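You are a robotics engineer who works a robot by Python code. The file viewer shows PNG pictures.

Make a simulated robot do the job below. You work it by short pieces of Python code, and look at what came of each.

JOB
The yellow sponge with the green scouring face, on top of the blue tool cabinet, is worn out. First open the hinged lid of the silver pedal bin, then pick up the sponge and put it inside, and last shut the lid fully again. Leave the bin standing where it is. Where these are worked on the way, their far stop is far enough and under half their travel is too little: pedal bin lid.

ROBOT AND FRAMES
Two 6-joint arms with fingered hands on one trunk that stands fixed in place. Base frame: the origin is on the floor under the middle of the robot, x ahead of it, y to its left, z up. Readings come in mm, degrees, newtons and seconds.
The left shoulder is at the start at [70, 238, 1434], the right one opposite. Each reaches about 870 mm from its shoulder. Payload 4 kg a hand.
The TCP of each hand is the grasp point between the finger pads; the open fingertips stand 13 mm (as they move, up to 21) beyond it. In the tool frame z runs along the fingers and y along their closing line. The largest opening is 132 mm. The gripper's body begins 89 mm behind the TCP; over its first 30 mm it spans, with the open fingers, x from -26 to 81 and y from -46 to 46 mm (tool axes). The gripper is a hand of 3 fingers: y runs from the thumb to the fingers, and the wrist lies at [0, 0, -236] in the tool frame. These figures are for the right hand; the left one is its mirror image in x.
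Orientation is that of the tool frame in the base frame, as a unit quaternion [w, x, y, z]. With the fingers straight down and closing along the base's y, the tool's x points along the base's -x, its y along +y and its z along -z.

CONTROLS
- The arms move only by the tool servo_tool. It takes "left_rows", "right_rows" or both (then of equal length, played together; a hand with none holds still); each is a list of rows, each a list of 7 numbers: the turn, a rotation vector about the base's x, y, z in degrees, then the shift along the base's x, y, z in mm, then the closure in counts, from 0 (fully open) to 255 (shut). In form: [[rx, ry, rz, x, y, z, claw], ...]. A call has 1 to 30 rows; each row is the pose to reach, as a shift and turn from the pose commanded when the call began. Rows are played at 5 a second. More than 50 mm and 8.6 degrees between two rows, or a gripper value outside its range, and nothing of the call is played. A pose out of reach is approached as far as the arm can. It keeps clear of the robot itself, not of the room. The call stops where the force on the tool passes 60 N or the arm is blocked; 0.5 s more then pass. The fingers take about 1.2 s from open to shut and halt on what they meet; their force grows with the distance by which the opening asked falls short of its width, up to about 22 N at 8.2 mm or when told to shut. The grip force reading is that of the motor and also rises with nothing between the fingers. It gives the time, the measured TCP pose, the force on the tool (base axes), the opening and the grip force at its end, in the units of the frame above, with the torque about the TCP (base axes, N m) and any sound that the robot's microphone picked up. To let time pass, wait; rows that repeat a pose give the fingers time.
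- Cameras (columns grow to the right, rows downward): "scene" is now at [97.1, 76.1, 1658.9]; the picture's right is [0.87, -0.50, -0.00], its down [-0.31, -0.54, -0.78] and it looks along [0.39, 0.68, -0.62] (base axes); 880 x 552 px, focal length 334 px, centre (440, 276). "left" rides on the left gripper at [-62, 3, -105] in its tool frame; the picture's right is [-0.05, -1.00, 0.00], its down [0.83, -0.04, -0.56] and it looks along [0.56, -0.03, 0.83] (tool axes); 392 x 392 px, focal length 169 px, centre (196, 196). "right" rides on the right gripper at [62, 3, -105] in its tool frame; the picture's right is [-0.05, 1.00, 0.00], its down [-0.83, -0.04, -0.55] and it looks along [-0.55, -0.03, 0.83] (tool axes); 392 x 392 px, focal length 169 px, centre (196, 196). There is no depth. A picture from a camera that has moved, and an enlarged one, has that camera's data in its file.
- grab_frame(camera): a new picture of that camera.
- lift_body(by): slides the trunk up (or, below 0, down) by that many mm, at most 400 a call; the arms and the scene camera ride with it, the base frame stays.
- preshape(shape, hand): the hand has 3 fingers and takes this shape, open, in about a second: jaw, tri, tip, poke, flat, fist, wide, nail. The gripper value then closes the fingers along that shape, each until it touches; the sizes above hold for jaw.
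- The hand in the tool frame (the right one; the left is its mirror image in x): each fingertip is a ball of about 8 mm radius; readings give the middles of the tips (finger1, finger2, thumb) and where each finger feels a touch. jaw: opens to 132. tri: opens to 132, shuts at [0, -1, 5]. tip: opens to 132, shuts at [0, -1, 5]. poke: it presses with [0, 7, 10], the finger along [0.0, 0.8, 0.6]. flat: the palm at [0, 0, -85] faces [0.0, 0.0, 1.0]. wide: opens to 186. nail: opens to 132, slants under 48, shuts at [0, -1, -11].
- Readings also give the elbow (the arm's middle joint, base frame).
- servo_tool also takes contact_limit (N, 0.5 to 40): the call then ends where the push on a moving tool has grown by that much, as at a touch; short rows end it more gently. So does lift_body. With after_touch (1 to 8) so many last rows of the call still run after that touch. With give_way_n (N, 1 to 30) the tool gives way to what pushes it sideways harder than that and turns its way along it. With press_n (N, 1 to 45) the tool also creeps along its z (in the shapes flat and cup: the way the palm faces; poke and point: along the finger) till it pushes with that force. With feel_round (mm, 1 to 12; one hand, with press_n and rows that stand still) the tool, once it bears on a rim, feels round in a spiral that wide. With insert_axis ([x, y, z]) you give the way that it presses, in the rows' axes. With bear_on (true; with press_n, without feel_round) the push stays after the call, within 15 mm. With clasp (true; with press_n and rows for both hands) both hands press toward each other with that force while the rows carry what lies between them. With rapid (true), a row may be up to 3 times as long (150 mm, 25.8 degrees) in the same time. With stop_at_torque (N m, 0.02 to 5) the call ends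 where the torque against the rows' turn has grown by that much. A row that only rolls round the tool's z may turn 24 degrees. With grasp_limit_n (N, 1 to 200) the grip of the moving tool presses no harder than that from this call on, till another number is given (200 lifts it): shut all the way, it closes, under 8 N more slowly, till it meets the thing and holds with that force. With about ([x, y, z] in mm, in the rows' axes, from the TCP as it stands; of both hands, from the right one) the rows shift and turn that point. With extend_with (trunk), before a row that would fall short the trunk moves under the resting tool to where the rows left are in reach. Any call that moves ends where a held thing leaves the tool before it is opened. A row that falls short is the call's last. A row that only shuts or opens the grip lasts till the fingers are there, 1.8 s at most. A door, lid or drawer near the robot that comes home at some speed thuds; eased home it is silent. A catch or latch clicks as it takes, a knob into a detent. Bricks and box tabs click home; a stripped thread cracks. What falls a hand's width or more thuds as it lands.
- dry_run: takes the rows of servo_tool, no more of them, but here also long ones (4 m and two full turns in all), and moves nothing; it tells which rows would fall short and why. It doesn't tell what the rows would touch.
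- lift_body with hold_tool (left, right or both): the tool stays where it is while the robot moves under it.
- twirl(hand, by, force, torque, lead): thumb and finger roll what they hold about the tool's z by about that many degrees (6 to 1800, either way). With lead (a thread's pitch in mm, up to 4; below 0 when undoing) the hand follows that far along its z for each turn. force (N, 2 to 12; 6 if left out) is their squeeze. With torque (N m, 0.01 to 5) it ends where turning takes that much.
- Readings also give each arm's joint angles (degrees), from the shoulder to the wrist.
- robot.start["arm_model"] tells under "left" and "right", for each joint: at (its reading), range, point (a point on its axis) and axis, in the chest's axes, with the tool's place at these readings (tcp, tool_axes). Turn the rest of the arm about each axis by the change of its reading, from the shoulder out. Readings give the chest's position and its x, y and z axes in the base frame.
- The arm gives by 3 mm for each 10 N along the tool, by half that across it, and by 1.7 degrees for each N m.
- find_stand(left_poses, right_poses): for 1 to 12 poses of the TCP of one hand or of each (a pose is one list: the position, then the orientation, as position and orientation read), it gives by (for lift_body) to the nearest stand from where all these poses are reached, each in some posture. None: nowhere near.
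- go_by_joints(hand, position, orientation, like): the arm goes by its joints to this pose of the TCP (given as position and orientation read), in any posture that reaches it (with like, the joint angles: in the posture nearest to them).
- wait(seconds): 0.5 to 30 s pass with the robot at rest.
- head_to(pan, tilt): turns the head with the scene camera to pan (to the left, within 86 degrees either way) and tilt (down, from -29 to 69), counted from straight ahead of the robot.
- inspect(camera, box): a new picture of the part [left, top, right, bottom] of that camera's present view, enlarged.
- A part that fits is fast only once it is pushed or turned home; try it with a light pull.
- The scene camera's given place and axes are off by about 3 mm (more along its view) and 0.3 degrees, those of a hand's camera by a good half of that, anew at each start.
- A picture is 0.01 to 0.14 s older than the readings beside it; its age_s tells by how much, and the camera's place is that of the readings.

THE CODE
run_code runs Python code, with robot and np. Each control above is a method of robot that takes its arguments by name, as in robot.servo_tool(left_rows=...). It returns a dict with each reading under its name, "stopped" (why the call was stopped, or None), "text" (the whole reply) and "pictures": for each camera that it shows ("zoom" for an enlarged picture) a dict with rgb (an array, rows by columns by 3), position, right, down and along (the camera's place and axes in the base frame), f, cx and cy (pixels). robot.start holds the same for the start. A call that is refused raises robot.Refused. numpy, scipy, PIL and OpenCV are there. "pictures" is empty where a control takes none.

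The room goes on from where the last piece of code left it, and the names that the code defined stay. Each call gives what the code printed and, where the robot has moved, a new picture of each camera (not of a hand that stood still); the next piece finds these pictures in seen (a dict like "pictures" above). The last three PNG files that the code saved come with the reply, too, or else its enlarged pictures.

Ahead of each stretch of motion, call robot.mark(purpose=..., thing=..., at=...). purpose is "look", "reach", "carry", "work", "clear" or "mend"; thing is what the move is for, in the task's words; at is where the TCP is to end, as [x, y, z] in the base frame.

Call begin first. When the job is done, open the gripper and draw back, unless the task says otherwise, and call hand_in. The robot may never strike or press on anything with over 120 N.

Request:
begin()

```text
The code runs in /workdir/runs/start0.
clock: 0.0
left_position: [324.3, 498.5, 1567.0]
left_orientation: [0.0, 0.001, 1.0, 0.0]
left_force: [-0.3, 0.1, 0.5]
left_torque: [0.03, 0.01, 0.03]
left_finger_gap: 132.2
left_grip_force: 0.1
left_shape: jaw
left_fingertips: [[-11.2, 74.3, 5.0], [12.1, 74.1, 5.5], [-0.7, -75.3, 3.9]]
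left_joint angles: [15.5, 138.2, 0.0, 82.9, -43.4, 110.6, -95.0]
left_elbow: [33.5, 451.5, 1672.3]
right_position: [657.0, -237.9, 1159.7]
right_orientation: [0.0, 0.0, 1.0, 0.0]
right_force: [-0.6, -0.2, 0.8]
right_torque: [0.01, 0.01, -0.01]
right_finger_gap: 131.5
right_grip_force: 0.1
right_shape: jaw
right_fingertips: [[12.8, 73.4, 4.7], [-12.8, 74.9, 4.8], [-0.4, -74.8, 3.8]]
right_joint angles: [57.6, 0.0, 0.0, 58.0, 0.0, -115.6, -90.0]
right_elbow: [360.9, -237.1, 1287.6]
trunk travel left (down, up): [-880.0, 60.0]
chest position: [2.1, 1.1, 1434.2]
chest axes: [[1.0, 0.0, -0.0025], [0.0, 1.0, -0.0009], [0.0025, 0.0009, 1.0]]
head pan, tilt: [60.1, 38.3]
at 0 s; pictures: scene, right, left
```

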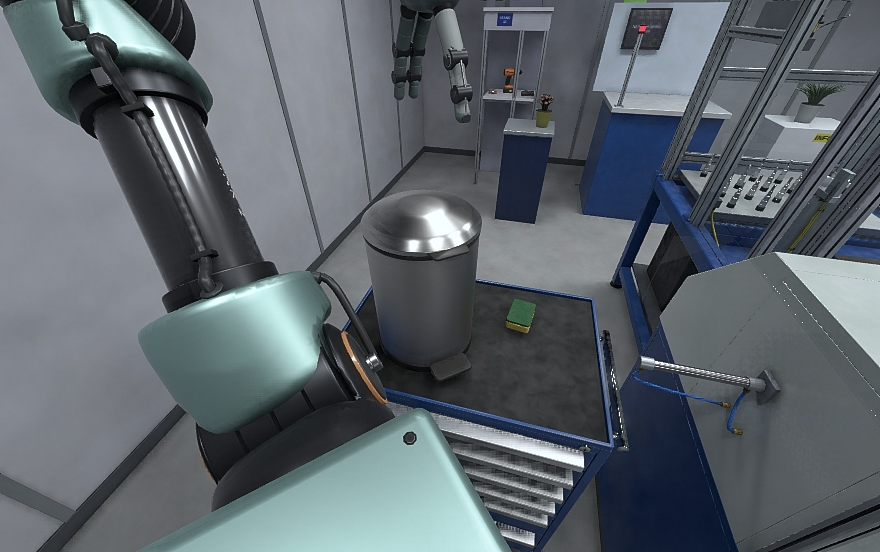

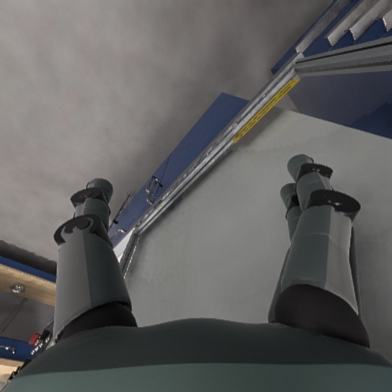

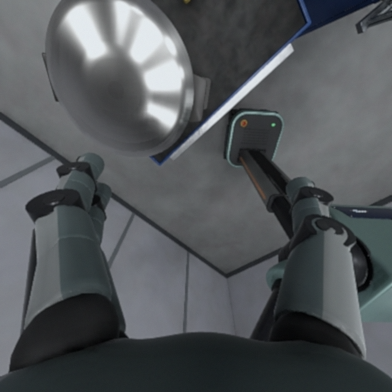

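```python
import numpy as np
from PIL import Image
S=robot.start
print(S.keys())
for k,v in S['pictures'].items():
    print(k,{a:b for a,b in v.items() if a!='rgb'})
print(S['arm_model'])
z1=robot.inspect(camera='scene',box=[330,170,560,400])
z2=robot.inspect(camera='left',box=[20,0,240,180])
z3=robot.inspect(camera='scene',box=[480,275,560,355])
```

```text
dict_keys(['stopped', 'text', 'clock', 'left_position', 'left_orientation', 'left_force', 'left_torque', 'left_finger_gap', 'left_grip_force', 'left_shape', 'left_fingertips', 'left_joint angles', 'left_elbow', 'right_position', 'right_orientation', 'right_force', 'right_torque', 'right_finger_gap', 'right_grip_force', 'right_shape', 'right_fingertips', 'right_joint angles', 'right_elbow', 'trunk travel left (down, up)', 'chest position', 'chest axes', 'head pan, tilt', 'pictures', 'arm_model'])
scene {'position': array([  97.1,   76.1, 1658.9]), 'right': array([ 0.8665, -0.4992, -0.0017]), 'down': array([-0.3113, -0.5377, -0.7836]), 'along': array([ 0.3903,  0.6795, -0.6213]), 'f': 333.8, 'cx': 440.0, 'cy': 276.0, 'age_s': 0.036}
right {'position': array([ 596. , -234.2, 1265.5]), 'right': array([ 0.0522,  0.9987, -0.0023]), 'down': array([ 0.8311, -0.0421,  0.5545]), 'along': array([ 0.5536, -0.0308, -0.8321]), 'f': 169.0, 'cx': 196.0, 'cy': 196.0, 'age_s': 0.025}
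left {'position': array([ 385.2,  501.4, 1671.2]), 'right': array([ 5.300e-02, -9.986e-01,  3.000e-04]), 'down': array([-0.8301, -0.0439,  0.5559]), 'along': array([-0.5551, -0.0297, -0.8312]), 'f': 169.0, 'cx': 196.0, 'cy': 196.0, 'age_s': 0.045}
{'left': {'at': [15.49, 138.21, 0.0, 82.92, -43.36, 110.61, -95.02], 'range': [[-66.0, 170.0], [-23.0, 147.0], [0.0, 0.0], [2.0, 144.0], [-164.0, 164.0], [-115.0, 115.0], [-172.0, 172.0]], 'point': [[66.5, 166.5, 0.8], [66.5, 236.3, 0.8], [47.1, 300.4, 69.9], [30.9, 449.7, 239.2], [115.3, 477.8, 295.5], [315.0, 495.3, 371.9], [315.2, 495.4, 316.9]], 'axis': [[0.0, -1.0, -0.0009], [0.963, -0.0002, 0.2694], [0.0, 0.0, 0.0], [0.1796, 0.7462, -0.6411], [-0.9309, -0.0819, -0.356], [-0.0879, 0.9961, 0.0007], [-0.0043, -0.0011, 1.0]], 'slides': [False, False, False, False, False, False, False], 'tcp': [316.0, 495.6, 135.5], 'tool_axes': [[-1.0, -0.0004, -0.0043], [-0.0004, 1.0, 0.0011], [0.0043, 0.0011, -1.0]]}, 'right': {'at': [57.65, 0.02, 0.0, 58.03, 0.02, -115.58, -90.03], 'range': [[-66.0, 170.0], [-23.0, 147.0], [0.0, 0.0], [2.0, 144.0], [-164.0, 164.0], [-115.0, 115.0], [-172.0, 172.0]], 'point': [[66.5, -169.2, 0.4], [66.5, -239.0, 0.4], [147.8, -239.0, -50.9], [353.6, -239.0, -145.2], [457.5, -239.0, -128.1], [650.6, -239.1, -34.7], [650.8, -239.1, -89.7]], 'axis': [[0.0, -1.0, -0.0009], [-0.533, 0.0008, -0.8461], [0.0, 0.0, 0.0], [-0.0003, -1.0, -0.0008], [0.9002, -0.0006, 0.4356], [-0.0001, -1.0, -0.001], [0.0042, 0.001, -1.0]], 'slides': [False, False, False, False, False, False, False], 'tcp': [651.6, -238.9, -271.0], 'tool_axes': [[-1.0, -0.0004, -0.0042], [-0.0004, 1.0, 0.001], [0.0042, 0.001, -1.0]]}}
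at 0 s; pictures: 002_zoom.png, 003_zoom.png, 004_zoom.png
```

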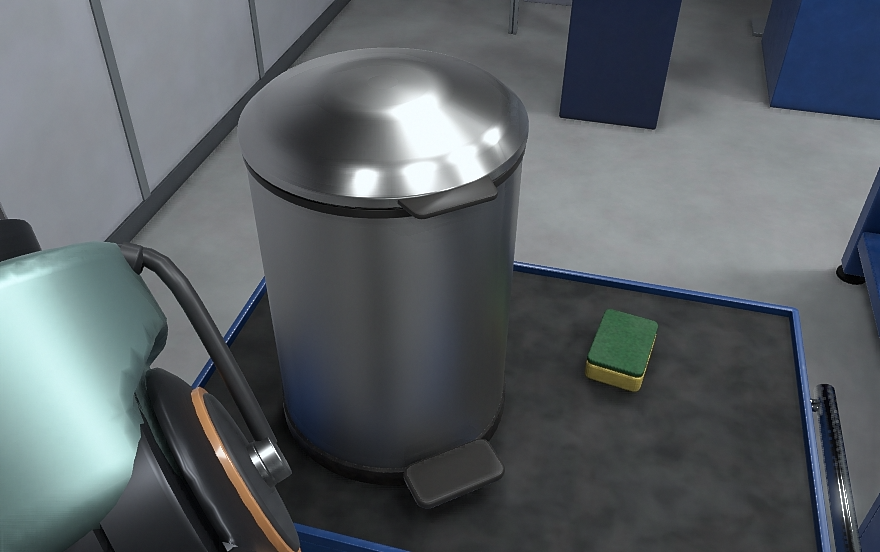

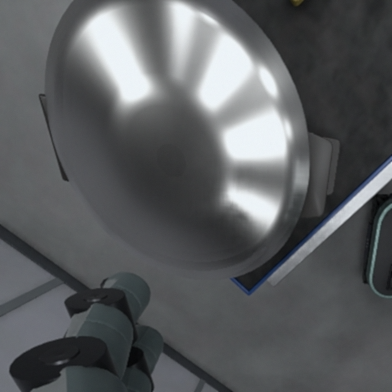

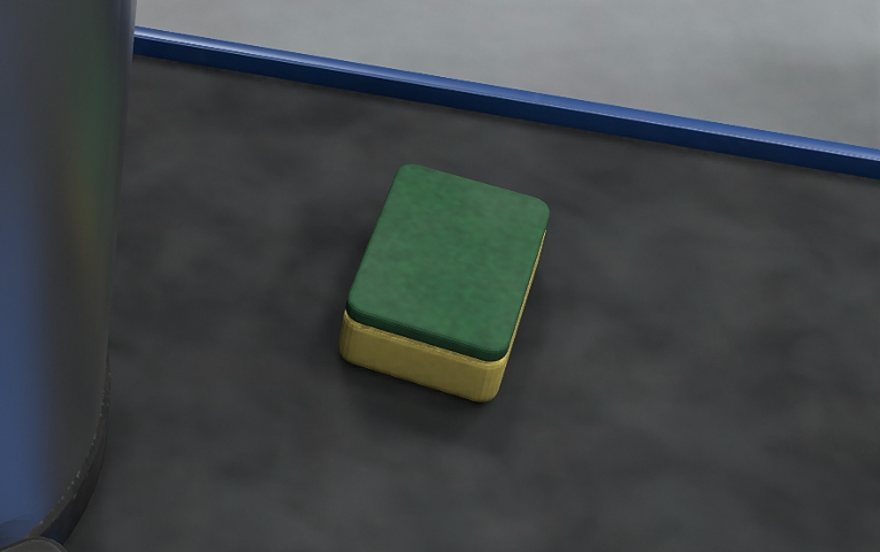

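```python
def cam(r): 
    return list(r['pictures'].values())[0]
def ray(c,u,v):
    d=np.array(c['along'])+np.array(c['right'])*(u-c['cx'])/c['f']+np.array(c['down'])*(v-c['cy'])/c['f']
    return np.array(c['position'],float),d/np.linalg.norm(d)
def tri(*rs):
    A=np.zeros((3,3));b=np.zeros(3)
    for p,d in rs:
        M=np.eye(3)-np.outer(d,d);A+=M;b+=M@p
    x=np.linalg.solve(A,b)
    return x,[round(float(np.linalg.norm(np.cross(x-p,d))),1) for p,d in rs]
def atz(c,u,v,z):
    p,d=ray(c,u,v);return p+d*(z-p[2])/d[2]
def proj(c,P):
    q=np.array(P,float)-c['position'];a=q@c['along']
    return np.array([c['cx']+c['f']*(q@c['right'])/a,c['cy']+c['f']*(q@c['down'])/a])
np.set_printoptions(precision=1,suppress=True)
Z1,Z2,Z3=cam(z1),cam(z2),cam(z3)
for Z in (Z1,Z2,Z3): print({a:b for a,b in Z.items() if a!='rgb'})
Z4=cam(robot.inspect(camera='scene',box=[410,225,490,285]))
Z5=cam(robot.inspect(camera='left',box=[170,55,240,135]))
Z6=cam(robot.inspect(camera='scene',box=[415,340,485,395]))
for Z in (Z4,Z5,Z6): print({a:b for a,b in Z.items() if a!='rgb'},Z['rgb'].shape)
```

```text
{'position': array([  97.1,   76.1, 1658.9]), 'right': array([ 0.9, -0.5, -0. ]), 'down': array([-0.3, -0.5, -0.8]), 'along': array([ 0.4,  0.7, -0.6]), 'f': 801.0, 'cx': 428.0, 'cy': 254.4, 'age_s': 0.036}
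{'position': array([ 385.2,  501.4, 1671.2]), 'right': array([ 0.1, -1. ,  0. ]), 'down': array([-0.8, -0. ,  0.6]), 'along': array([-0.6, -0. , -0.8]), 'f': 301.2, 'cx': 313.6, 'cy': 349.2, 'age_s': 0.045}
{'position': array([  97.1,   76.1, 1658.9]), 'right': array([ 0.9, -0.5, -0. ]), 'down': array([-0.3, -0.5, -0.8]), 'along': array([ 0.4,  0.7, -0.6]), 'f': 2303.0, 'cx': -112.0, 'cy': 6.9, 'age_s': 0.036}
{'position': array([  97.1,   76.1, 1658.9]), 'right': array([ 0.9, -0.5, -0. ]), 'down': array([-0.3, -0.5, -0.8]), 'along': array([ 0.4,  0.7, -0.6]), 'f': 3070.6, 'cx': 348.0, 'cy': 469.2, 'age_s': 0.036} (552, 880, 3)
{'position': array([ 385.2,  501.4, 1671.2]), 'right': array([ 0.1, -1. ,  0. ]), 'down': array([-0.8, -0. ,  0.6]), 'along': array([-0.6, -0. , -0.8]), 'f': 828.2, 'cx': 151.9, 'cy': 690.9, 'age_s': 0.045} (392, 392, 3)
{'position': array([  97.1,   76.1, 1658.9]), 'right': array([ 0.9, -0.5, -0. ]), 'down': array([-0.3, -0.5, -0.8]), 'along': array([ 0.4,  0.7, -0.6]), 'f': 3349.8, 'cx': 339.6, 'cy': -642.3, 'age_s': 0.036} (552, 880, 3)
at 0 s; pictures: 005_zoom.png, 006_zoom.png, 007_zoom.png
```

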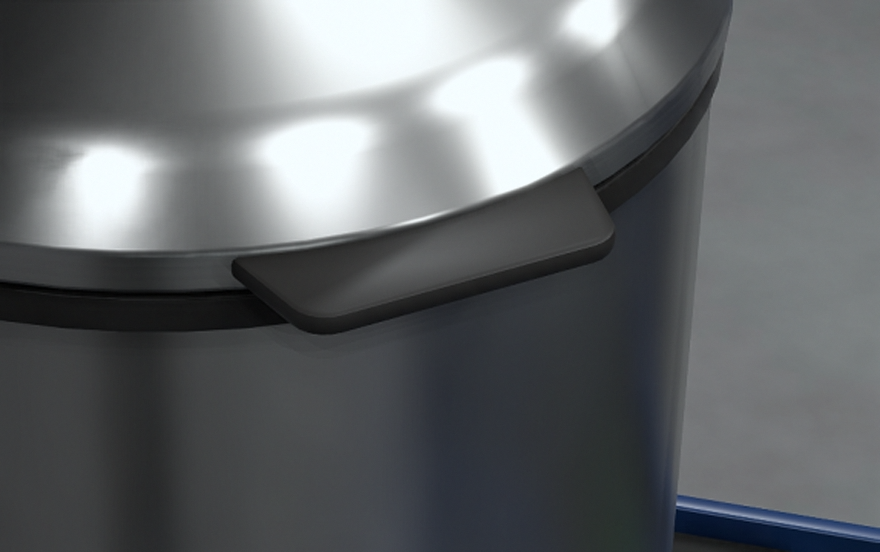

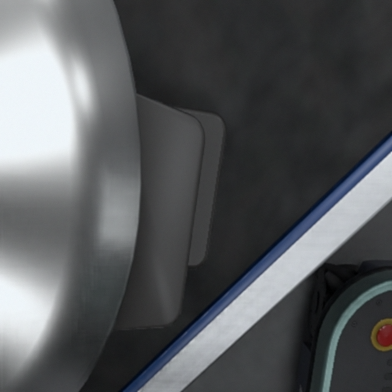

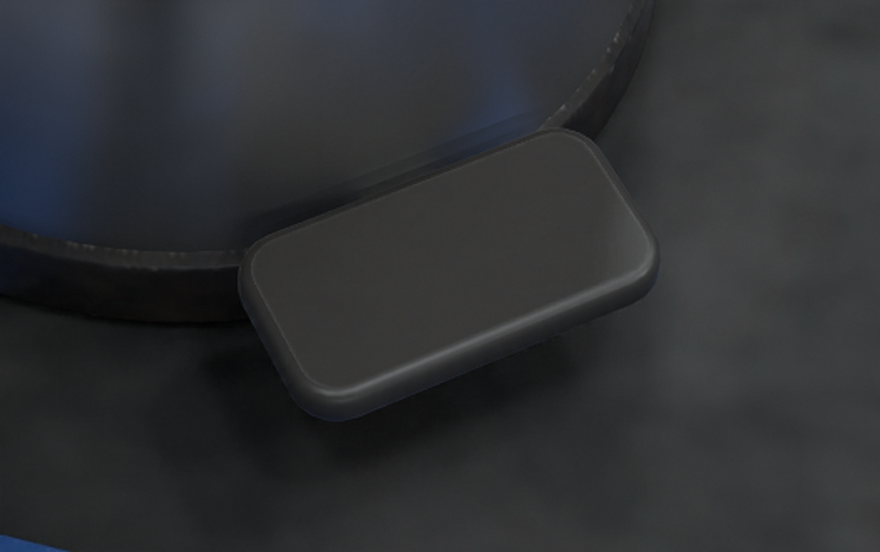

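```python
tL=tri(ray(Z4,308,322),ray(Z5,180,327));tR=tri(ray(Z4,619,238),ray(Z5,206,118))
print(tL,tR)
pL=tri(ray(Z6,318,402),ray(Z5,204,266));pR=tri(ray(Z6,662,258),ray(Z5,227,114))
print(pL,pR)
print(tri(ray(Z4,233,260),ray(Z5,117,331)),tri(ray(Z4,582,168),ray(Z5,136,94)))
Z7=cam(robot.inspect(camera='left',box=[20,30,100,130]))
Z8=cam(robot.inspect(camera='left',box=[130,0,330,190]))
Z9=cam(robot.inspect(camera='scene',box=[350,180,495,270]))
```

```text
(array([ 324.2,  486.9, 1322.1]), [0.2, 0.2]) (array([ 391.8,  482.7, 1320.6]), [0.1, 0.1])
(array([ 311.3,  460.1, 1013.9]), [0.2, 0.2]) (array([ 399.9,  453.3, 1013.9]), [0.5, 0.5])
(array([ 321.5,  511.5, 1322.6]), [0.2, 0.2]) (array([ 398. ,  506.8, 1321.4]), [1.0, 1.0])
at 0 s; pictures: 008_zoom.png, 009_zoom.png, 010_zoom.png
```

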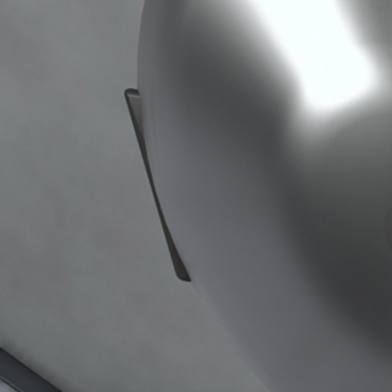

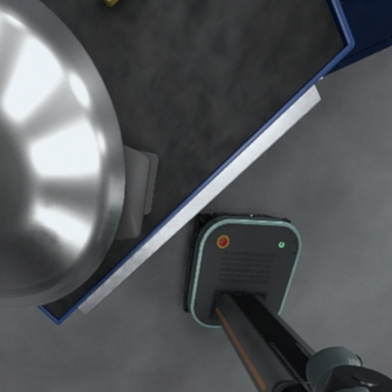

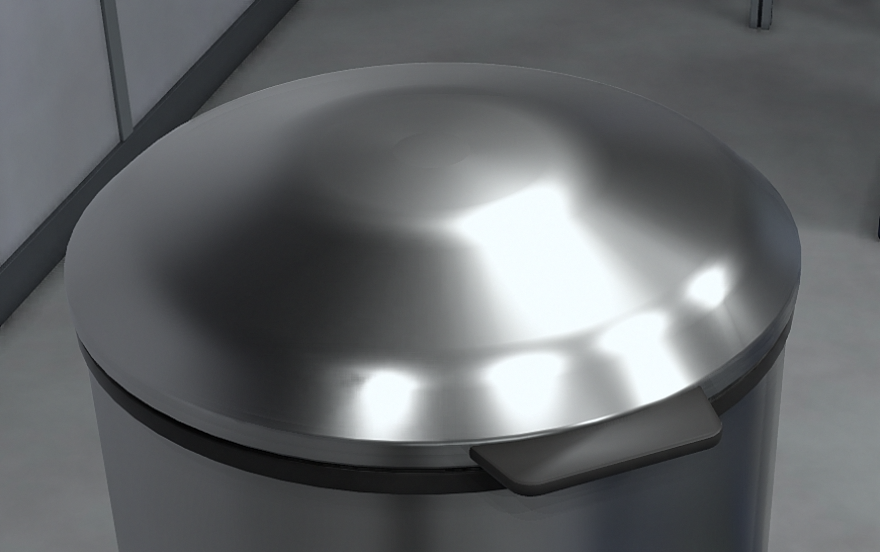

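```python
from scipy.optimize import least_squares
# lid's rim from left cam silhouettes
pts=[atz(Z2,u,v,1322) for u,v in [(46,85),(60,150),(100,210),(150,253),(205,271),(260,256),(295,222),(310,170),(300,100),(270,45),(230,0),(72,0),(50,45)]]
pts=np.array(pts)
def fitc(pts):
    r=least_squares(lambda x:np.hypot(pts[:,0]-x[0],pts[:,1]-x[1])-x[2],[360,600,100]);return r.x,r.fun
print(fitc(pts))
pts2=np.array([atz(Z9,u,v,1314) for u,v in [(80,335),(120,385),(200,433),(300,459),(400,467),(750,365),(785,320)]])
print(fitc(pts2))
print('dome top',tri(ray(Z9,432,148),ray(Z2,170,160)))
print('hinge',atz(Z7,125,90,1315),atz(Z7,180,281,1315))
# cabinet corner
SC=S['pictures']['scene']
print('cab corner',tri(ray(SC,613,446),ray(Z8,354,45)))
print('sponge corner',tri(ray(Z3,342,360),ray(Z8,111,7)))
Z10=cam(robot.inspect(camera='scene',box=[570,400,650,480]))
Z11=cam(robot.inspect(camera='left',box=[270,0,335,65]))
Z12=cam(robot.inspect(camera='left',box=[160,0,210,40]))
```

```text
(array([375.3, 625.4, 118.8]), array([ 2.4,  2. , -3.4, -2.7, -0.3, -0.3,  3.4,  3. , -0. , -3.4, -3. ,
        0.5,  1.9]))
(array([369.6, 627.3, 122.7]), array([-0.2, -0.2,  0.7,  0.2, -0.5, -0.2,  0.3]))
dome top (array([ 370. ,  627.3, 1356.8]), [0.5, 0.5])
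hinge [ 412.3  752.5 1315. ] [ 342.8  758.  1315. ]
cab corner (array([549.1, 174.1, 979.8]), [0.7, 0.7])
sponge corner (array([570.3, 537. , 973.9]), [0.9, 0.9])
at 0 s; pictures: 011_zoom.png, 012_zoom.png, 013_zoom.png
```

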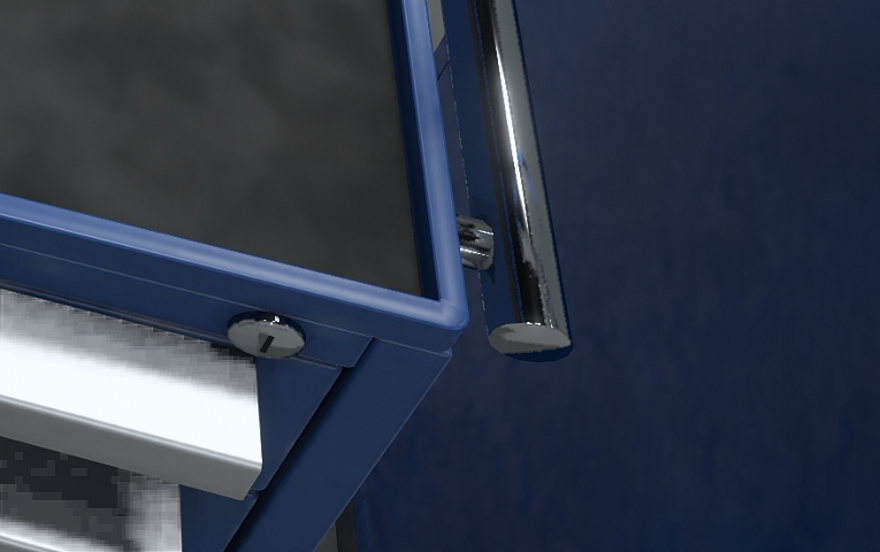

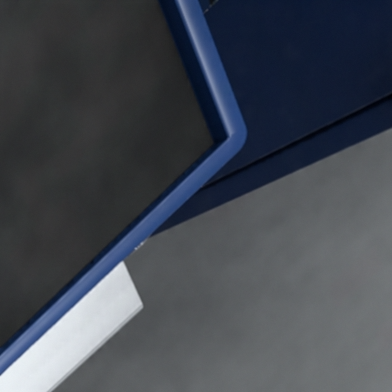

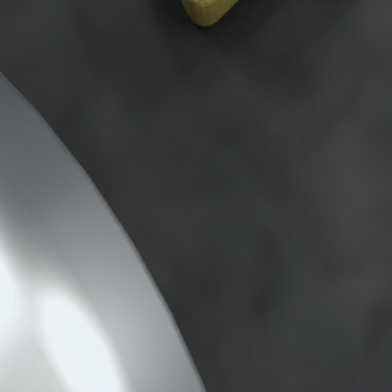

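```python
print('mat corner',tri(ray(Z10,421,297),ray(Z11,213,141)))
print('rim corner',tri(ray(Z10,455,315),ray(Z11,237,135)))
print('sponge corner',tri(ray(Z3,343,360),ray(Z12,204,26)))
for zt in (1000,1005,1010):
    c=np.array([atz(Z3,u,v,zt) for u,v in [(344,310),(505,355),(553,200),(404,160)]])
    print(zt,c,c.mean(0),np.linalg.norm(c[1]-c[0]),np.linalg.norm(c[2]-c[1]),np.linalg.norm(c[3]-c[2]),np.linalg.norm(c[0]-c[3]))
print([atz(Z3,u,v,971) for u,v in [(338,360),(494,407)]])
for uv in [(613,446),(594,298),(372,287),(385,390)]: print(atz(SC,*uv,982))
print(atz(Z2,249,294,982))
# bin base
pts2=np.array([atz(Z1,u,v,971) for u,v in [(290,437),(320,466),(360,480),(400,484),(497,428)]])
print(fitc(pts2))
```

```text
mat corner (array([549.5, 185.1, 971.3]), [0.9, 0.9])
rim corner (array([551.2, 176.1, 975.1]), [0.8, 0.8])
sponge corner (array([571.7, 538.5, 971.7]), [1.4, 1.4])
1000 [[ 570.7  539.7 1000. ]
 [ 609.3  489.6 1000. ]
 [ 685.9  546.  1000. ]
 [ 648.4  596.3 1000. ]] [ 628.6  542.9 1000. ] 63.25268671545591 95.1726570476801 62.75566979805907 96.17373352428574
1005 [[ 567.1  536.1 1005. ]
 [ 605.4  486.4 1005. ]
 [ 681.5  542.4 1005. ]
 [ 644.2  592.3 1005. ]] [ 624.5  539.3 1005. ] 62.772699716552815 94.45044838894809 62.27945436477588 95.44392829189634
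1010 [[ 563.5  532.6 1010. ]
 [ 601.5  483.3 1010. ]
 [ 677.   538.8 1010. ]
 [ 640.   588.4 1010. ]] [ 620.5  535.8 1010. ] 62.29271271764969 93.7282397302164 61.80323893149258 94.71412305950665
[array([571.8, 539.3, 971. ]), array([609.2, 488.8, 971. ])]
[548.4 173.5 982. ]
[870.3 491.8 982. ]
[310.1 875.1 982. ]
[204.7 516.5 982. ]
[ 79.2 643.6 982. ]
(array([371.5, 634.6, 128.2]), array([ 0.1,  0.3, -1.1,  0.8, -0.1]))
at 0 s; pictures: none, as the robot has not moved
```

```python
from scipy.spatial.transform import Rotation as Ro
AM=S['arm_model']['left']
q0=np.array(AM['at']);AX=np.array(AM['axis']);PT=np.array(AM['point']);RG=np.array(AM['range'])
CH0=np.array(S['chest position']);CHR=np.array(S['chest axes']).T
def fk(q,lift=0,full=False):
    R=np.eye(3);t=np.zeros(3);P=[]
    for i in range(7):
        P.append(R@PT[i]+t)
        if i==2: continue
        Ri=Ro.from_rotvec(AX[i]/np.linalg.norm(AX[i])*np.radians(q[i]-q0[i])).as_matrix()
        t=R@(PT[i]-Ri@PT[i])+t;R=R@Ri
    o=CH0+[0,0,lift]
    p=CHR@(R@np.array(AM['tcp'])+t)+o;Rt=CHR@R@np.array(AM['tool_axes']).T
    if full: return p,Rt,np.array([CHR@x+o for x in P])
    return p,Rt
print(fk(S['left_joint angles'],full=True))
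idx=[0,1,3,4,5,6]
def ik(p,R,seed,lift=0):
    def f(x):
        q=np.zeros(7);q[idx]=x
        pp,RR=fk(q,lift)
        return np.r_[pp-p,200*Ro.from_matrix(RR@R.T).as_rotvec()]
    lo,hi=RG[idx,0],RG[idx,1]
    r=least_squares(f,np.clip(np.array(seed,float)[idx],lo+.01,hi-.01),bounds=(lo,hi),max_nfev=60)
    q=np.zeros(7);q[idx]=r.x
    return q,np.linalg.norm(r.fun)
def allik(p,R,lift=0,n=14):
    rng=np.random.default_rng(0);out=[]
    for k in range(n):
        s=rng.uniform(RG[:,0]*.7,RG[:,1]*.9+1e-9);s[3]=90
        q,e=ik(p,R,s,lift)
        if e<1 and not any(np.abs(q-o).max()<2 for o in out): out.append(q)
    return out
def quat(R):
    x,y,z,w=Ro.from_matrix(R).as_quat();return [float(w),float(x),float(y),float(z)]
def Rq(q): return Ro.from_quat([q[1],q[2],q[3],q[0]]).as_matrix()
def rot(ax,deg): return Ro.from_rotvec(np.array(ax,float)/np.linalg.norm(ax)*np.radians(deg)).as_matrix()
yaw=np.radians(-4.5)
A=np.array([np.cos(yaw),np.sin(yaw),0]);B=np.array([-np.sin(yaw),np.cos(yaw),0]);U=np.array([0,0,1.])
C=np.array([369.5,627,0]);H=C+125*B+[0,0,1314]
def lidpt(th,r,h,s=0):   # r from hinge toward tab, h above hinge plane, s along the axis
    return H+rot(A,-th)@(-r*B+h*U)+s*A
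print(lidpt(0,268,7),lidpt(90,268,7))
R0=np.c_[-A,U,B]  # tool z to the back, fingers on top
print(np.linalg.det(R0))
import time;t0=time.time()
for th,pd in [(0,-10),(0,0),(45,20),(90,30),(90,45),(105,40)]:
    R=rot(A,-pd)@R0
    print(th,pd,[q for q in allik(lidpt(th,260,5),R,0,10)])
print(time.time()-t0)
```

```text
(array([ 318.5,  497. , 1568.5]), array([[-1., -0.,  0.],
       [-0.,  1.,  0.],
       [-0.,  0., -1.]]), array([[  68.6,  167.6, 1434.7],
       [  68.6,  237.4, 1434.6],
       [  49.4,  301.6, 1503.7],
       [  33.6,  451.1, 1672.9],
       [ 118.1,  479.2, 1729. ],
       [ 317.9,  496.9, 1804.9],
       [ 318. ,  496.9, 1749.9]]))
[ 358.3  484.4 1321. ] [ 379.9  758.6 1582. ]
0.9999999999999999
0 -10 [array([ -5.3,   9.9,   0. , 131.7, -88. , -87.1,  54.2]), array([  -5.3,    9.9,    0. ,  131.7,   92. ,   87.1, -125.8])]
0 0 [array([ -0.2,   9.6,   0. , 135.6, -80.1, -93.6,  45.3]), array([  -0.2,    9.6,    0. ,  135.6,   99.9,   93.7, -134.7])]
45 20 [array([   8.9,  132.3,    0. ,  127.4, -112.9,  105.2,  -65.9]), array([   8.9,  132.2,    0. ,  127.4,   67.1, -105.2,  114.1])]
90 30 [array([  12.3,  120.9,    0. ,   87. , -118.9,   90.9, -105.6]), array([  69.9,   59.1,    0. ,   87. ,  -15.2, -113.6,   23.4]), array([ 12.4, 120.9,   0. ,  87. ,  61. , -90.9,  74.4]), array([  70.3,   58.7,    0. ,   86.7,  164. ,  113.5, -157. ])]
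90 45 [array([   3.7,  129.1,    0. ,   70.4,  -95.2,   87.6, -115.3]), array([  3.7, 129.1,   0. ,  70.5,  84.8, -87.6,  64.7])]
105 40 [array([  -2.3,  125.8,    0. ,   60.9, -100.1,   78.8, -119.9]), array([  88.1,   54.2,    0. ,   60.9,  -23.1, -103.6,   16.8]), array([ -2.2, 125.8,   0. ,  60.9,  79.9, -78.8,  60.1]), array([  88.1,   54.2,    0. ,   60.9,  156.9,  103.6, -163.2])]
2.32826828956604
at 0 s; pictures: none, as the robot has not moved
```

```python
def Rh(pd,al=0):  # pitch down about hinge axis, al: yaw within the lid plane toward +x
    return rot(A,-pd)@rot(U,-al)@R0
def Rh2(pd,az=0):
    return rot(U,-az)@rot(A,-pd)@R0
for name,seed in (('low',[20,30,0,120,-50,-100,40]),('up',[5,130,0,110,-100,100,-80])):
  for lift in (0,55):
    for al in (0,20):
        print(name,'lift',lift,'al',al)
        for th in (0,15,30,45,60,75,90,105):
            ok=[];s=seed
            for pd in range(-40,91,10):
                q,e=ik(lidpt(th,260,5),Rh(pd,al),seed,lift)
                if e<1 and ((q[1]<88)==(name=='low')): ok.append(pd)
            print('   ',th,ok)
```

```text
low lift 0 al 0
    0 [-40, -30, -20, -10, 0, 10]
    15 [-40, -30, -20, -10, 0, 10]
    30 [-40, -30, -20, -10, 0]
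    45 []
    60 []
    75 []
    90 [20, 30]
    105 [20, 30, 40, 50]
low lift 0 al 20
    0 [-40, -30, -20]
    15 [-40, -30]
    30 []
    45 []
    60 []
    75 [40]
    90 [40]
    105 [40, 50, 60]
low lift 55 al 0
    0 [-40, -30, -20, -10, 0, 10, 20]
    15 [-40, -30, -20, -10, 0, 10]
    30 [-40, -30, -20, -10, 0]
    45 [-40, -30, -20]
    60 []
    75 []
    90 [30]
    105 [30, 40, 50, 60]
low lift 55 al 20
    0 [-40, -30, -20, -10, 0]
    15 [-40, -30, -20]
    30 []
    45 []
    60 []
    75 []
    90 []
    105 [50, 60, 70]
up lift 0 al 0
    0 [40, 50, 60]
    15 [30, 40, 50, 60, 70, 80, 90]
    30 [0, 10, 20, 30, 40, 50, 60, 70, 80, 90]
    45 [10, 20, 30, 40, 50, 60, 70, 80, 90]
    60 [10, 20, 30, 40, 50, 60, 70, 80, 90]
    75 [10, 20, 30, 40, 50, 60, 70, 80]
    90 [20, 30, 40, 50, 60]
    105 [20, 30, 40, 50]
up lift 0 al 20
    0 []
    15 []
    30 []
    45 [70, 80, 90]
    60 [50, 60, 70, 80, 90]
    75 [40, 50, 60, 70, 80, 90]
    90 [40, 50, 60, 70]
    105 [40, 50, 60]
up lift 55 al 0
    0 [40, 50]
    15 [30, 40, 50, 60]
    30 [0, 10, 20, 30, 40, 50, 60, 70, 80, 90]
    45 [20, 30, 40, 50, 60, 70, 80, 90]
    60 [30, 40, 50, 60, 70, 80, 90]
    75 [30, 40, 50, 60, 70, 80, 90]
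    90 [30, 40, 50, 60, 70]
    105 [30, 40, 50, 60]
up lift 55 al 20
    0 []
    15 []
    30 []
    45 []
    60 [80, 90]
    75 [60, 70, 80, 90]
    90 [60, 70, 80]
    105 [50, 60, 70]
at 0 s; pictures: none, as the robot has not moved
```

```python
UP=[-20,135,0,130,-100,100,-80]
def marg(q): return min(np.minimum(q-RG[:,0],RG[:,1]-q)[idx])
for lift in (-100,-50,0,50):
  for az in (0,5,10,15):
    for pd in (20,25,30,35,40,45):
        q,e=ik(lidpt(0,256,5),Rh2(pd,az),UP,lift)
        if e<1 and q[1]>92: print(lift,az,pd,q,round(marg(q),1))
```

```text
-100 0 40 [  5.1 144.8   0.  131.  -86.3  86.6 -55.9] 2.2
-100 0 45 [  7.5 141.    0.  128.7 -83.9  87.8 -60. ] 6.0
-100 5 30 [  3.2 147.    0.  138.3 -96.4  87.3 -49.3] 0.0
-100 5 35 [  6.2 143.3   0.  136.1 -93.5  87.7 -54.4] 3.7
-100 5 40 [  8.8 139.7   0.  133.7 -90.6  88.5 -59.1] 7.3
-100 5 45 [ 11.1 136.1   0.  131.1 -87.7  89.7 -63.5] 10.9
-100 10 25 [   3.9  142.8    0.   143.4 -105.5   91.6  -47.7] 0.6
-100 10 30 [   7.4  139.3    0.   141.3 -102.2   91.3  -53.4] 2.7
-100 10 35 [ 10.5 135.9   0.  138.9 -98.8  91.6 -58.6] 5.1
-100 10 40 [ 13.2 132.6   0.  136.2 -95.4  92.2 -63.4] 7.8
-100 10 45 [ 15.4 129.6   0.  133.3 -92.   93.2 -67.7] 10.7
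-100 15 30 [  12.9  127.3    0.   144.  -109.    98.9  -60.3] 0.0
-100 15 35 [  16.   124.7    0.   141.3 -105.    98.8  -65. ] 2.7
-100 15 40 [  18.6  122.3    0.   138.4 -101.    99.   -69.3] 5.6
-100 15 45 [ 20.6 120.3   0.  135.3 -97.   99.3 -73.1] 8.7
-50 0 35 [ -4.5 144.2   0.  136.4 -95.3  86.4 -42.3] 2.8
-50 0 40 [ -0.9 139.1   0.  134.7 -93.4  87.8 -47.4] 7.9
-50 0 45 [  2.6 134.    0.  132.8 -91.6  89.6 -52.2] 11.2
-50 5 25 [  -9.1  147.     0.   142.4 -105.5   89.5  -34.1] 0.0
-50 5 30 [  -5.   142.6    0.   141.1 -103.2   89.3  -40. ] 2.9
-50 5 35 [  -0.8  137.3    0.   139.5 -101.1   90.2  -45.9] 4.5
-50 5 40 [  3.1 132.    0.  137.5 -98.9  91.9 -51.4] 6.5
-50 5 45 [  6.7 126.7   0.  135.3 -96.7  94.  -56.5] 8.7
-50 10 30 [  -0.8  132.8    0.   144.  -110.1   95.4  -45.5] 0.0
-50 10 35 [   3.9  126.7    0.   142.3 -107.9   97.2  -51.9] 1.7
-50 10 40 [   8.2  121.1    0.   140.1 -105.4   99.3  -57.7] 3.9
-50 10 45 [  12.2  115.6    0.   137.6 -103.1  102.   -62.8] 6.4
-50 15 40 [  16.6  101.     0.   142.3 -116.3  115.   -69.8] 0.0
0 0 30 [ -17.7  147.     0.   138.9 -102.9   85.5  -27.8] 0.0
0 0 35 [ -13.4  141.7    0.   138.  -101.5   85.9  -33.5] 5.3
0 0 40 [  -8.9  135.     0.   136.8 -100.5   87.9  -39.5] 7.2
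0 0 45 [ -4.3 128.    0.  135.4 -99.4  90.7 -45.2] 8.6
0 5 25 [ -20.2  147.     0.   142.7 -110.4   89.   -23.9] 0.0
0 5 30 [ -15.1  140.7    0.   142.1 -109.5   89.5  -30.7] 1.9
0 5 35 [ -10.   133.6    0.   141.1 -108.3   91.1  -37.7] 2.9
0 5 40 [  -4.9  126.     0.   139.7 -107.1   93.9  -44.5] 4.3
0 5 45 [   0.4  117.8    0.   138.  -106.1   98.   -51.2] 6.0
0 10 35 [  -5.2  120.5    0.   144.  -116.8  100.1  -45.7] 0.0
0 10 40 [   1.4  109.8    0.   142.4 -116.6  105.7  -54.5] 1.6
0 10 45 [   9.2   96.5    0.   140.3 -118.3  115.   -64. ] 0.0
50 0 35 [ -23.9  142.     0.   137.8 -107.    83.5  -24.5] 5.0
50 0 40 [ -18.8  134.2    0.   137.2 -106.7   85.5  -31.3] 6.8
50 0 45 [ -13.4  125.5    0.   136.3 -106.5   88.9  -38.3] 7.7
50 5 30 [ -26.8  142.3    0.   141.3 -114.5   87.2  -20.8] 2.7
50 5 35 [ -21.2  134.     0.   140.9 -114.4   88.8  -28.6] 3.1
50 5 40 [ -15.3  124.7    0.   140.1 -114.1   92.   -36.9] 3.9
50 5 45 [  -8.6  113.5    0.   138.9 -114.4   97.6  -45.8] 5.1
50 10 35 [ -17.3  121.1    0.   143.9 -123.5   97.4  -37.1] 0.1
50 10 40 [  -9.   106.7    0.   142.8 -125.   104.6  -49.3] 1.2
at 0 s; pictures: none, as the robot has not moved
```

```python
def bindist(P):
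    d=np.hypot(P[0]-C[0],P[1]-C[1])-123
    dz=P[2]-1314
    return d if dz<=0 else (np.hypot(max(d,0),dz))
def segmin(a,b): return min(bindist(a+(b-a)*t) for t in np.linspace(0,1,21))
Rdown=np.diag([-1.,1,-1])
def Rs(yw,tilt,roll=0):
    # yw: azimuth of the sponge's long axis; tilt: fingers lean outward along it
    return rot(U,yw)@rot([1,0,0],roll)@rot([0,1,0],-tilt)@Rdown
SP=np.array([629,543,987.])
for br,seed in (('up',[-30,140,0,70,-40,50,-60]),('low',[10,30,0,50,0,-50,40])):
 for lift in (0,-60,-120,-180):
  for yw in (37,47):
    for tilt in (20,25,30,35,40,45):
        q,e=ik(SP,Rs(yw,tilt),seed,lift)
        if e<1 and (q[1]>90)==(br=='up'):
            p,R,P=fk(q,lift,True)
            print(br,lift,yw,tilt,q,round(marg(q),1),'elbow',P[3],'fore',round(segmin(P[4],P[5])),round(segmin(P[3],P[4])),round(segmin(P[5],p)))
```

```text
up -120 37 25 [-63.  146.9   0.   71.4 -46.1  22.3 -46.1] 0.1 elbow [ 321.4  412.4 1409.9] fore 64 75 107
up -120 37 30 [-61.6 146.3   0.   76.7 -69.5  17.7 -23.6] 0.7 elbow [ 317.3  415.3 1415.3] fore 64 75 104
up -120 37 35 [-60.9 145.8   0.   81.1 -99.7  16.8   5.9] 1.2 elbow [ 314.9  417.4 1417.5] fore 64 74 101
up -120 37 40 [ -61.   145.6    0.    84.8 -125.6   19.8   31.4] 1.4 elbow [ 314.3  418.5 1416.9] fore 66 73 100
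up -120 37 45 [ -61.7  145.6    0.    87.7 -142.4   25.2   48.1] 1.4 elbow [ 315.6  418.3 1413.9] fore 69 72 100
up -180 37 20 [-56.5 146.5   0.   68.2 -35.4  35.  -58.4] 0.5 elbow [ 308.   414.2 1377.2] fore 56 61 113
up -180 37 25 [-54.  145.5   0.   74.6 -48.5  28.5 -46.6] 1.5 elbow [ 299.8  418.9 1385.9] fore 54 61 107
up -180 37 30 [-52.2 144.6   0.   80.1 -66.4  23.8 -29.8] 2.4 elbow [ 293.2  423.2 1391.2] fore 54 60 104
up -180 37 35 [-51.1 143.8   0.   84.8 -88.9  21.8  -8.3] 3.2 elbow [ 288.6  426.9 1393.6] fore 54 59 101
up -180 37 40 [ -50.8  143.1    0.    88.8 -111.8   22.9   13.6] 3.9 elbow [ 286.1  429.7 1393.6] fore 55 58 100
up -180 37 45 [ -51.1  142.7    0.    92.2 -130.2   26.6   31.4] 4.3 elbow [ 285.9  431.5 1391.5] fore 57 58 100
low 0 37 20 [ 38.1  28.    0.   49.8  14.9 -72.4 110.3] 42.6 elbow [ 266.7  387.9 1230.2] fore 63 75 113
low 0 37 25 [ 32.8  28.3   0.   56.8  13.8 -69.6 113.5] 45.4 elbow [ 246.7  389.2 1213.5] fore 63 79 107
low 0 37 30 [ 28.3  28.3   0.   62.3  11.8 -66.1 116.6] 48.9 elbow [ 228.7  389.5 1200.4] fore 65 84 103
low 0 37 35 [ 24.4  28.2   0.   66.5   9.  -62.1 119.8] 51.2 elbow [ 212.3  388.8 1189.6] fore 68 91 101
low 0 37 40 [ 20.9  27.8   0.   69.6   5.3 -57.8 123.2] 48.8 elbow [ 197.6  387.1 1180.5] fore 73 100 100
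low 0 37 45 [ 17.9  27.3   0.   71.8   0.7 -53.1 127. ] 45.0 elbow [ 184.5  384.2 1172.6] fore 78 109 100
low 0 47 20 [ 39.8  26.4   0.   47.9   9.8 -73.4 121.1] 41.6 elbow [ 275.5  379.9 1233.2] fore 75 84 126
low 0 47 25 [ 34.9  26.2   0.   54.8   7.5 -71.4 124.2] 43.6 elbow [ 257.7  378.8 1215.8] fore 78 89 125
low 0 47 30 [ 30.7  25.8   0.   60.    4.3 -68.7 127.3] 44.7 elbow [ 241.9  376.7 1201.8] fore 82 96 124
low 0 47 35 [ 27.2  25.2   0.   64.1   0.4 -65.5 130.4] 41.6 elbow [ 227.6  373.7 1190.1] fore 88 104 124
low 0 47 40 [ 24.   24.4   0.   67.   -4.3 -62.  133.8] 38.2 elbow [ 214.9  369.6 1180.1] fore 95 113 124
low 0 47 45 [ 21.4  23.4   0.   69.   -9.7 -58.2 137.5] 34.5 elbow [ 203.6  364.7 1171.5] fore 102 123 124
low -60 37 20 [ 38.4  30.4   0.   59.3  16.5 -82.3 111.5] 32.7 elbow [ 263.7  399.7 1176.5] fore 56 65 113
low -60 37 25 [ 33.5  30.9   0.   65.7  15.7 -79.2 114.4] 35.8 elbow [ 245.3  402.1 1161.8] fore 57 68 107
low -60 37 30 [ 29.1  31.2   0.   70.9  14.1 -75.6 117.2] 39.4 elbow [ 228.   403.7 1149.7] fore 58 73 103
low -60 37 35 [ 25.1  31.4   0.   75.2  11.7 -71.6 120.1] 43.4 elbow [ 211.7  404.3 1139.4] fore 62 79 101
low -60 37 40 [ 21.5  31.3   0.   78.5   8.5 -67.2 123.1] 47.8 elbow [ 196.6  403.7 1130.5] fore 66 87 100
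low -60 37 45 [ 18.2  30.9   0.   81.1   4.5 -62.7 126.3] 45.7 elbow [ 182.8  402.  1122.6] fore 71 96 100
low -60 47 20 [ 40.   28.6   0.   57.7  11.4 -83.6 121.5] 31.4 elbow [ 272.4  391.  1178.3] fore 68 75 126
low -60 47 25 [ 35.5  28.6   0.   63.9   9.4 -81.2 124.2] 33.8 elbow [ 256.4  390.7 1162.8] fore 72 80 125
low -60 47 30 [ 31.5  28.3   0.   69.    6.6 -78.4 126.8] 36.6 elbow [ 241.5  389.5 1149.6] fore 76 86 124
low -60 47 35 [ 27.9  27.9   0.   73.    3.1 -75.2 129.4] 39.8 elbow [ 227.6  387.2 1138.2] fore 82 93 124
low -60 47 40 [ 24.7  27.2   0.   76.1  -1.  -71.6 132.1] 39.9 elbow [ 214.7  384.  1128. ] fore 88 102 124
low -60 47 45 [ 21.7  26.3   0.   78.5  -5.7 -67.8 134.9] 37.1 elbow [ 202.7  379.7 1118.9] fore 96 111 124
low -120 37 20 [ 41.2  32.3   0.   65.1  17.5 -90.8 111.8] 24.2 elbow [ 269.6  408.8 1130.5] fore 52 58 113
low -120 37 25 [ 36.4  33.1   0.   71.4  17.1 -87.7 114.6] 27.3 elbow [ 252.1  412.4 1116.3] fore 52 59 107
low -120 37 30 [ 32.   33.7   0.   76.7  16.  -84.1 117.3] 30.9 elbow [ 235.2  415.4 1104.4] fore 53 63 103
low -120 37 35 [ 27.9  34.2   0.   81.2  14.2 -80.2 120. ] 34.8 elbow [ 219.   417.5 1094.2] fore 56 68 101
low -120 37 40 [ 24.   34.4   0.   84.8  11.6 -75.9 122.8] 39.1 elbow [ 203.5  418.6 1085.2] fore 60 74 100
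low -120 37 45 [ 20.4  34.4   0.   87.8   8.2 -71.4 125.7] 43.6 elbow [ 189.   418.5 1077.2] fore 65 82 100
low -120 47 20 [ 42.8  30.4   0.   63.7  12.3 -92.2 121.2] 22.8 elbow [ 278.3  399.5 1131.9] fore 65 68 126
low -120 47 25 [ 38.4  30.5   0.   69.8  10.7 -89.8 123.6] 25.2 elbow [ 263.5  400.2 1116.7] fore 67 72 125
low -120 47 30 [ 34.4  30.5   0.   74.8   8.3 -87.  125.9] 28.0 elbow [ 249.3  400.  1103.5] fore 71 77 124
low -120 47 35 [ 30.7  30.2   0.   79.1   5.4 -83.8 128.1] 31.2 elbow [ 235.7  398.8 1091.8] fore 76 83 124
low -120 47 40 [ 27.3  29.8   0.   82.5   1.8 -80.3 130.3] 34.7 elbow [ 222.7  396.7 1081.1] fore 82 91 124
low -120 47 45 [ 24.1  29.1   0.   85.3  -2.4 -76.6 132.7] 38.4 elbow [ 210.3  393.5 1071.3] fore 89 99 124
low -180 37 20 [ 46.   33.5   0.   68.2  17.5 -98.4 111.2] 16.6 elbow [ 281.7  414.3 1090.4] fore 51 54 113
low -180 37 25 [ 41.3  34.5   0.   74.6  17.7 -95.5 113.9] 19.5 elbow [ 265.3  419.  1075.8] fore 50 54 107
low -180 37 30 [ 36.8  35.4   0.   80.1  17.2 -92.  116.5] 23.0 elbow [ 248.9  423.3 1063.4] fore 50 55 103
low -180 37 35 [ 32.5  36.3   0.   84.9  16.  -88.2 119.1] 26.8 elbow [ 232.8  427.  1052.7] fore 51 58 101
low -180 37 40 [ 28.5  36.9   0.   88.9  14.1 -84.  121.8] 31.0 elbow [ 217.1  429.8 1043.5] fore 54 62 100
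low -180 37 45 [ 24.6  37.3   0.   92.2  11.4 -79.5 124.6] 35.5 elbow [ 201.9  431.6 1035.2] fore 58 68 100
low -180 47 20 [ 47.5  31.4   0.   66.8  12.2 -99.7 120.2] 15.3 elbow [ 290.3  404.6 1091.8] fore 63 65 126
low -180 47 25 [ 43.1  31.8   0.   73.   11.  -97.5 122.3] 17.5 elbow [ 276.7  406.2 1076.2] fore 65 67 125
low -180 47 30 [ 39.1  32.    0.   78.3   9.2 -94.8 124.3] 20.2 elbow [ 263.3  407.  1062.4] fore 68 71 124
low -180 47 35 [ 35.3  32.    0.   82.8   6.8 -91.7 126.3] 23.3 elbow [ 250.2  407.1 1050. ] fore 72 75 124
low -180 47 40 [ 31.7  31.8   0.   86.6   3.7 -88.3 128.3] 26.7 elbow [ 237.3  406.3 1038.6] fore 78 81 124
low -180 47 45 [ 28.3  31.4   0.   89.8   0.1 -84.7 130.3] 30.3 elbow [ 224.7  404.4 1028. ] fore 84 88 124
at 0 s; pictures: none, as the robot has not moved
```

```python
LOW=[40,40,0,110,-40,-100,40]
t0=time.time()
for lift in (55,-100,-200,-300):
  for az in (-15,0,15,30):
    out=[]
    for th in (0,20,40,55,70,85,100):
        ok=[]
        for pd in range(-30,61,10):
            q,e=ik(lidpt(th,258,5),Rh2(pd,az),LOW,lift)
            if e<1 and q[1]<88: ok.append(pd)
        out.append((th,min(ok),max(ok)) if ok else (th,None))
    print(lift,az,out)
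print(time.time()-t0)
```

```text
55 -15 [(0, -30, 10), (20, -30, 10), (40, -30, 0), (55, -30, -10), (70, -30, -10), (85, -30, 10), (100, -30, 60)]
55 0 [(0, -30, 20), (20, -30, 10), (40, -30, -10), (55, None), (70, None), (85, None), (100, 30, 60)]
55 15 [(0, -30, 0), (20, -30, -10), (40, None), (55, None), (70, None), (85, None), (100, 40, 60)]
55 30 [(0, -30, -10), (20, -30, -30), (40, None), (55, None), (70, None), (85, 50, 50), (100, 50, 60)]
-100 -15 [(0, -30, 10), (20, -30, 10), (40, -30, 10), (55, -30, 20), (70, -30, 30), (85, -30, 50), (100, -30, 30)]
-100 0 [(0, -30, 10), (20, -30, 10), (40, -30, 0), (55, -20, 0), (70, -10, 20), (85, -10, 50), (100, -10, 40)]
-100 15 [(0, -30, -30), (20, None), (40, None), (55, None), (70, 10, 10), (85, 10, 50), (100, 10, 40)]
-100 30 [(0, None), (20, None), (40, None), (55, None), (70, 20, 20), (85, 20, 30), (100, 20, 40)]
-200 -15 [(0, -30, 10), (20, -30, 20), (40, -30, 20), (55, -30, 30), (70, -30, 40), (85, -30, 20), (100, -30, 10)]
-200 0 [(0, -30, 10), (20, -30, 10), (40, -30, 20), (55, -30, 20), (70, -30, 40), (85, -30, 30), (100, -30, 20)]
-200 15 [(0, None), (20, -10, 0), (40, -20, 0), (55, -20, 10), (70, -20, 50), (85, -20, 40), (100, -20, 30)]
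-200 30 [(0, None), (20, None), (40, None), (55, 0, 0), (70, 0, 50), (85, 0, 40), (100, -10, 30)]
-300 -15 [(0, -30, 20), (20, -30, 20), (40, -30, 30), (55, -30, 30), (70, -30, 10), (85, -30, 0), (100, -30, -10)]
-300 0 [(0, -30, 20), (20, -30, 20), (40, -30, 30), (55, -30, 30), (70, -30, 20), (85, -30, 10), (100, -30, 0)]
-300 15 [(0, -10, 0), (20, -30, 10), (40, -30, 20), (55, -30, 40), (70, -30, 30), (85, -30, 20), (100, -30, 10)]
-300 30 [(0, None), (20, -20, -10), (40, -20, 0), (55, -30, 40), (70, -30, 30), (85, -30, 20), (100, -30, 10)]
38.214733600616455
at 0 s; pictures: none, as the robot has not moved
```

```python
def thumb_t(gap):
    y=gap/2+9
    return np.array([-0.5,-y,12-(72-np.sqrt(72**2-(y-42)**2))])
def tcp_from_thumb(T,R,gap): return T-R@thumb_t(gap)
for name,T in (('pre',lidpt(0,290,0)),('mid',lidpt(0,278,-12)),('eng',lidpt(0,259,-14))):
  for az in (0,4):
    for pd in (20,25,30,35,40,45):
        R=Rh2(pd,az);p=tcp_from_thumb(T,R,132)
        q,e=ik(p,R,UP,0)
        if e<1 and q[1]>92: print(name,az,pd,p,q,round(marg(q),1))
# dome profile constraint from far silhouette
p_,d_=ray(Z9,432,63)
for t in np.arange(640,780,20): 
    P=p_+d_*t;print(round(np.hypot(P[0]-C[0],P[1]-C[1])),round(P[2],1))
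```

```text
pre 0 35 [ 359.2  502.2 1377.7] [ -2.5 141.7   0.  135.7 -96.   88.8 -44.9] 5.3
pre 0 40 [ 359.6  507.6 1374. ] [  1.1 133.8   0.  133.7 -96.3  92.2 -50.3] 10.3
pre 0 45 [ 360.   512.6 1369.9] [  4.9 125.9   0.  131.5 -96.6  96.1 -55.4] 12.5
pre 4 30 [ 361.1  496.3 1380.9] [  -3.9  145.6    0.   139.6 -100.1   87.4  -41.4] 1.4
pre 4 35 [ 361.9  501.9 1377.7] [  -0.1  137.3    0.   137.6 -100.1   90.7  -47.7] 6.4
pre 4 40 [ 362.7  507.2 1374. ] [   3.7  129.2    0.   135.4 -100.1   94.4  -53.7] 8.6
pre 4 45 [ 363.5  512.2 1369.9] [   7.6  121.     0.   132.9 -100.3   98.6  -59.3] 11.1
mid 0 30 [ 359.7  508.4 1368.9] [  -7.2  142.3    0.   137.2 -101.1   90.9  -39.4] 4.7
mid 0 35 [ 360.1  514.1 1365.7] [  -3.   134.2    0.   135.5 -101.6   93.9  -45.5] 8.5
mid 0 40 [ 360.5  519.5 1362. ] [   1.3  125.8    0.   133.5 -102.1   97.7  -51.5] 10.5
mid 0 45 [ 360.9  524.6 1357.9] [   5.8  117.1    0.   131.2 -102.9  102.3  -57.4] 12.7
mid 4 25 [ 361.2  502.3 1371.7] [  -9.2  145.8    0.   141.  -105.4   90.7  -35.3] 1.2
mid 4 30 [ 362.   508.2 1368.9] [  -4.7  137.2    0.   139.4 -105.9   93.4  -42.4] 4.6
mid 4 35 [ 362.9  513.9 1365.7] [  -0.2  128.6    0.   137.4 -106.2   96.9  -49.3] 6.6
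mid 4 40 [ 363.7  519.2 1362. ] [   4.4  119.6    0.   135.1 -106.8  101.2  -56. ] 8.9
mid 4 45 [ 364.4  524.2 1357.9] [   9.6  109.9    0.   132.6 -108.   107.   -62.7] 8.0
eng 0 20 [ 360.2  515.3 1371.8] [ -14.6  147.     0.   138.7 -106.5   94.7  -30.8] 0.0
eng 0 25 [ 360.7  521.4 1369.7] [ -10.   139.4    0.   137.5 -107.3   96.4  -37.4] 6.5
eng 0 30 [ 361.2  527.4 1366.9] [  -5.3  131.5    0.   136.  -108.    98.8  -44.1] 8.0
eng 0 35 [ 361.6  533.1 1363.7] [  -0.5  123.2    0.   134.1 -108.7  102.   -50.8] 9.9
eng 0 40 [ 362.   538.5 1360. ] [   4.7  114.2    0.   131.9 -109.9  106.5  -57.6] 8.5
eng 0 45 [ 362.4  543.5 1355.9] [  11.1  103.2    0.   129.5 -112.7  113.4  -65. ] 1.6
eng 4 20 [ 361.7  515.1 1371.8] [ -12.2  141.5    0.   141.3 -112.3   97.8  -33.6] 2.7
eng 4 25 [ 362.6  521.3 1369.7] [  -7.2  133.1    0.   139.9 -113.1   99.8  -41.3] 4.1
eng 4 30 [ 363.5  527.2 1366.9] [  -2.   124.4    0.   138.1 -113.8  102.8  -49. ] 5.9
eng 4 35 [ 364.4  532.8 1363.7] [   3.5  114.9    0.   136.  -114.9  107.1  -56.9] 7.9
eng 4 40 [ 365.2  538.1 1360. ] [  10.1  103.3    0.   133.5 -117.7  113.9  -65.6] 1.1
30 1399.6
11 1391.5
7 1383.4
25 1375.3
44 1367.2
62 1359.1
80 1351.0
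at 0 s; pictures: none, as the robot has not moved
```

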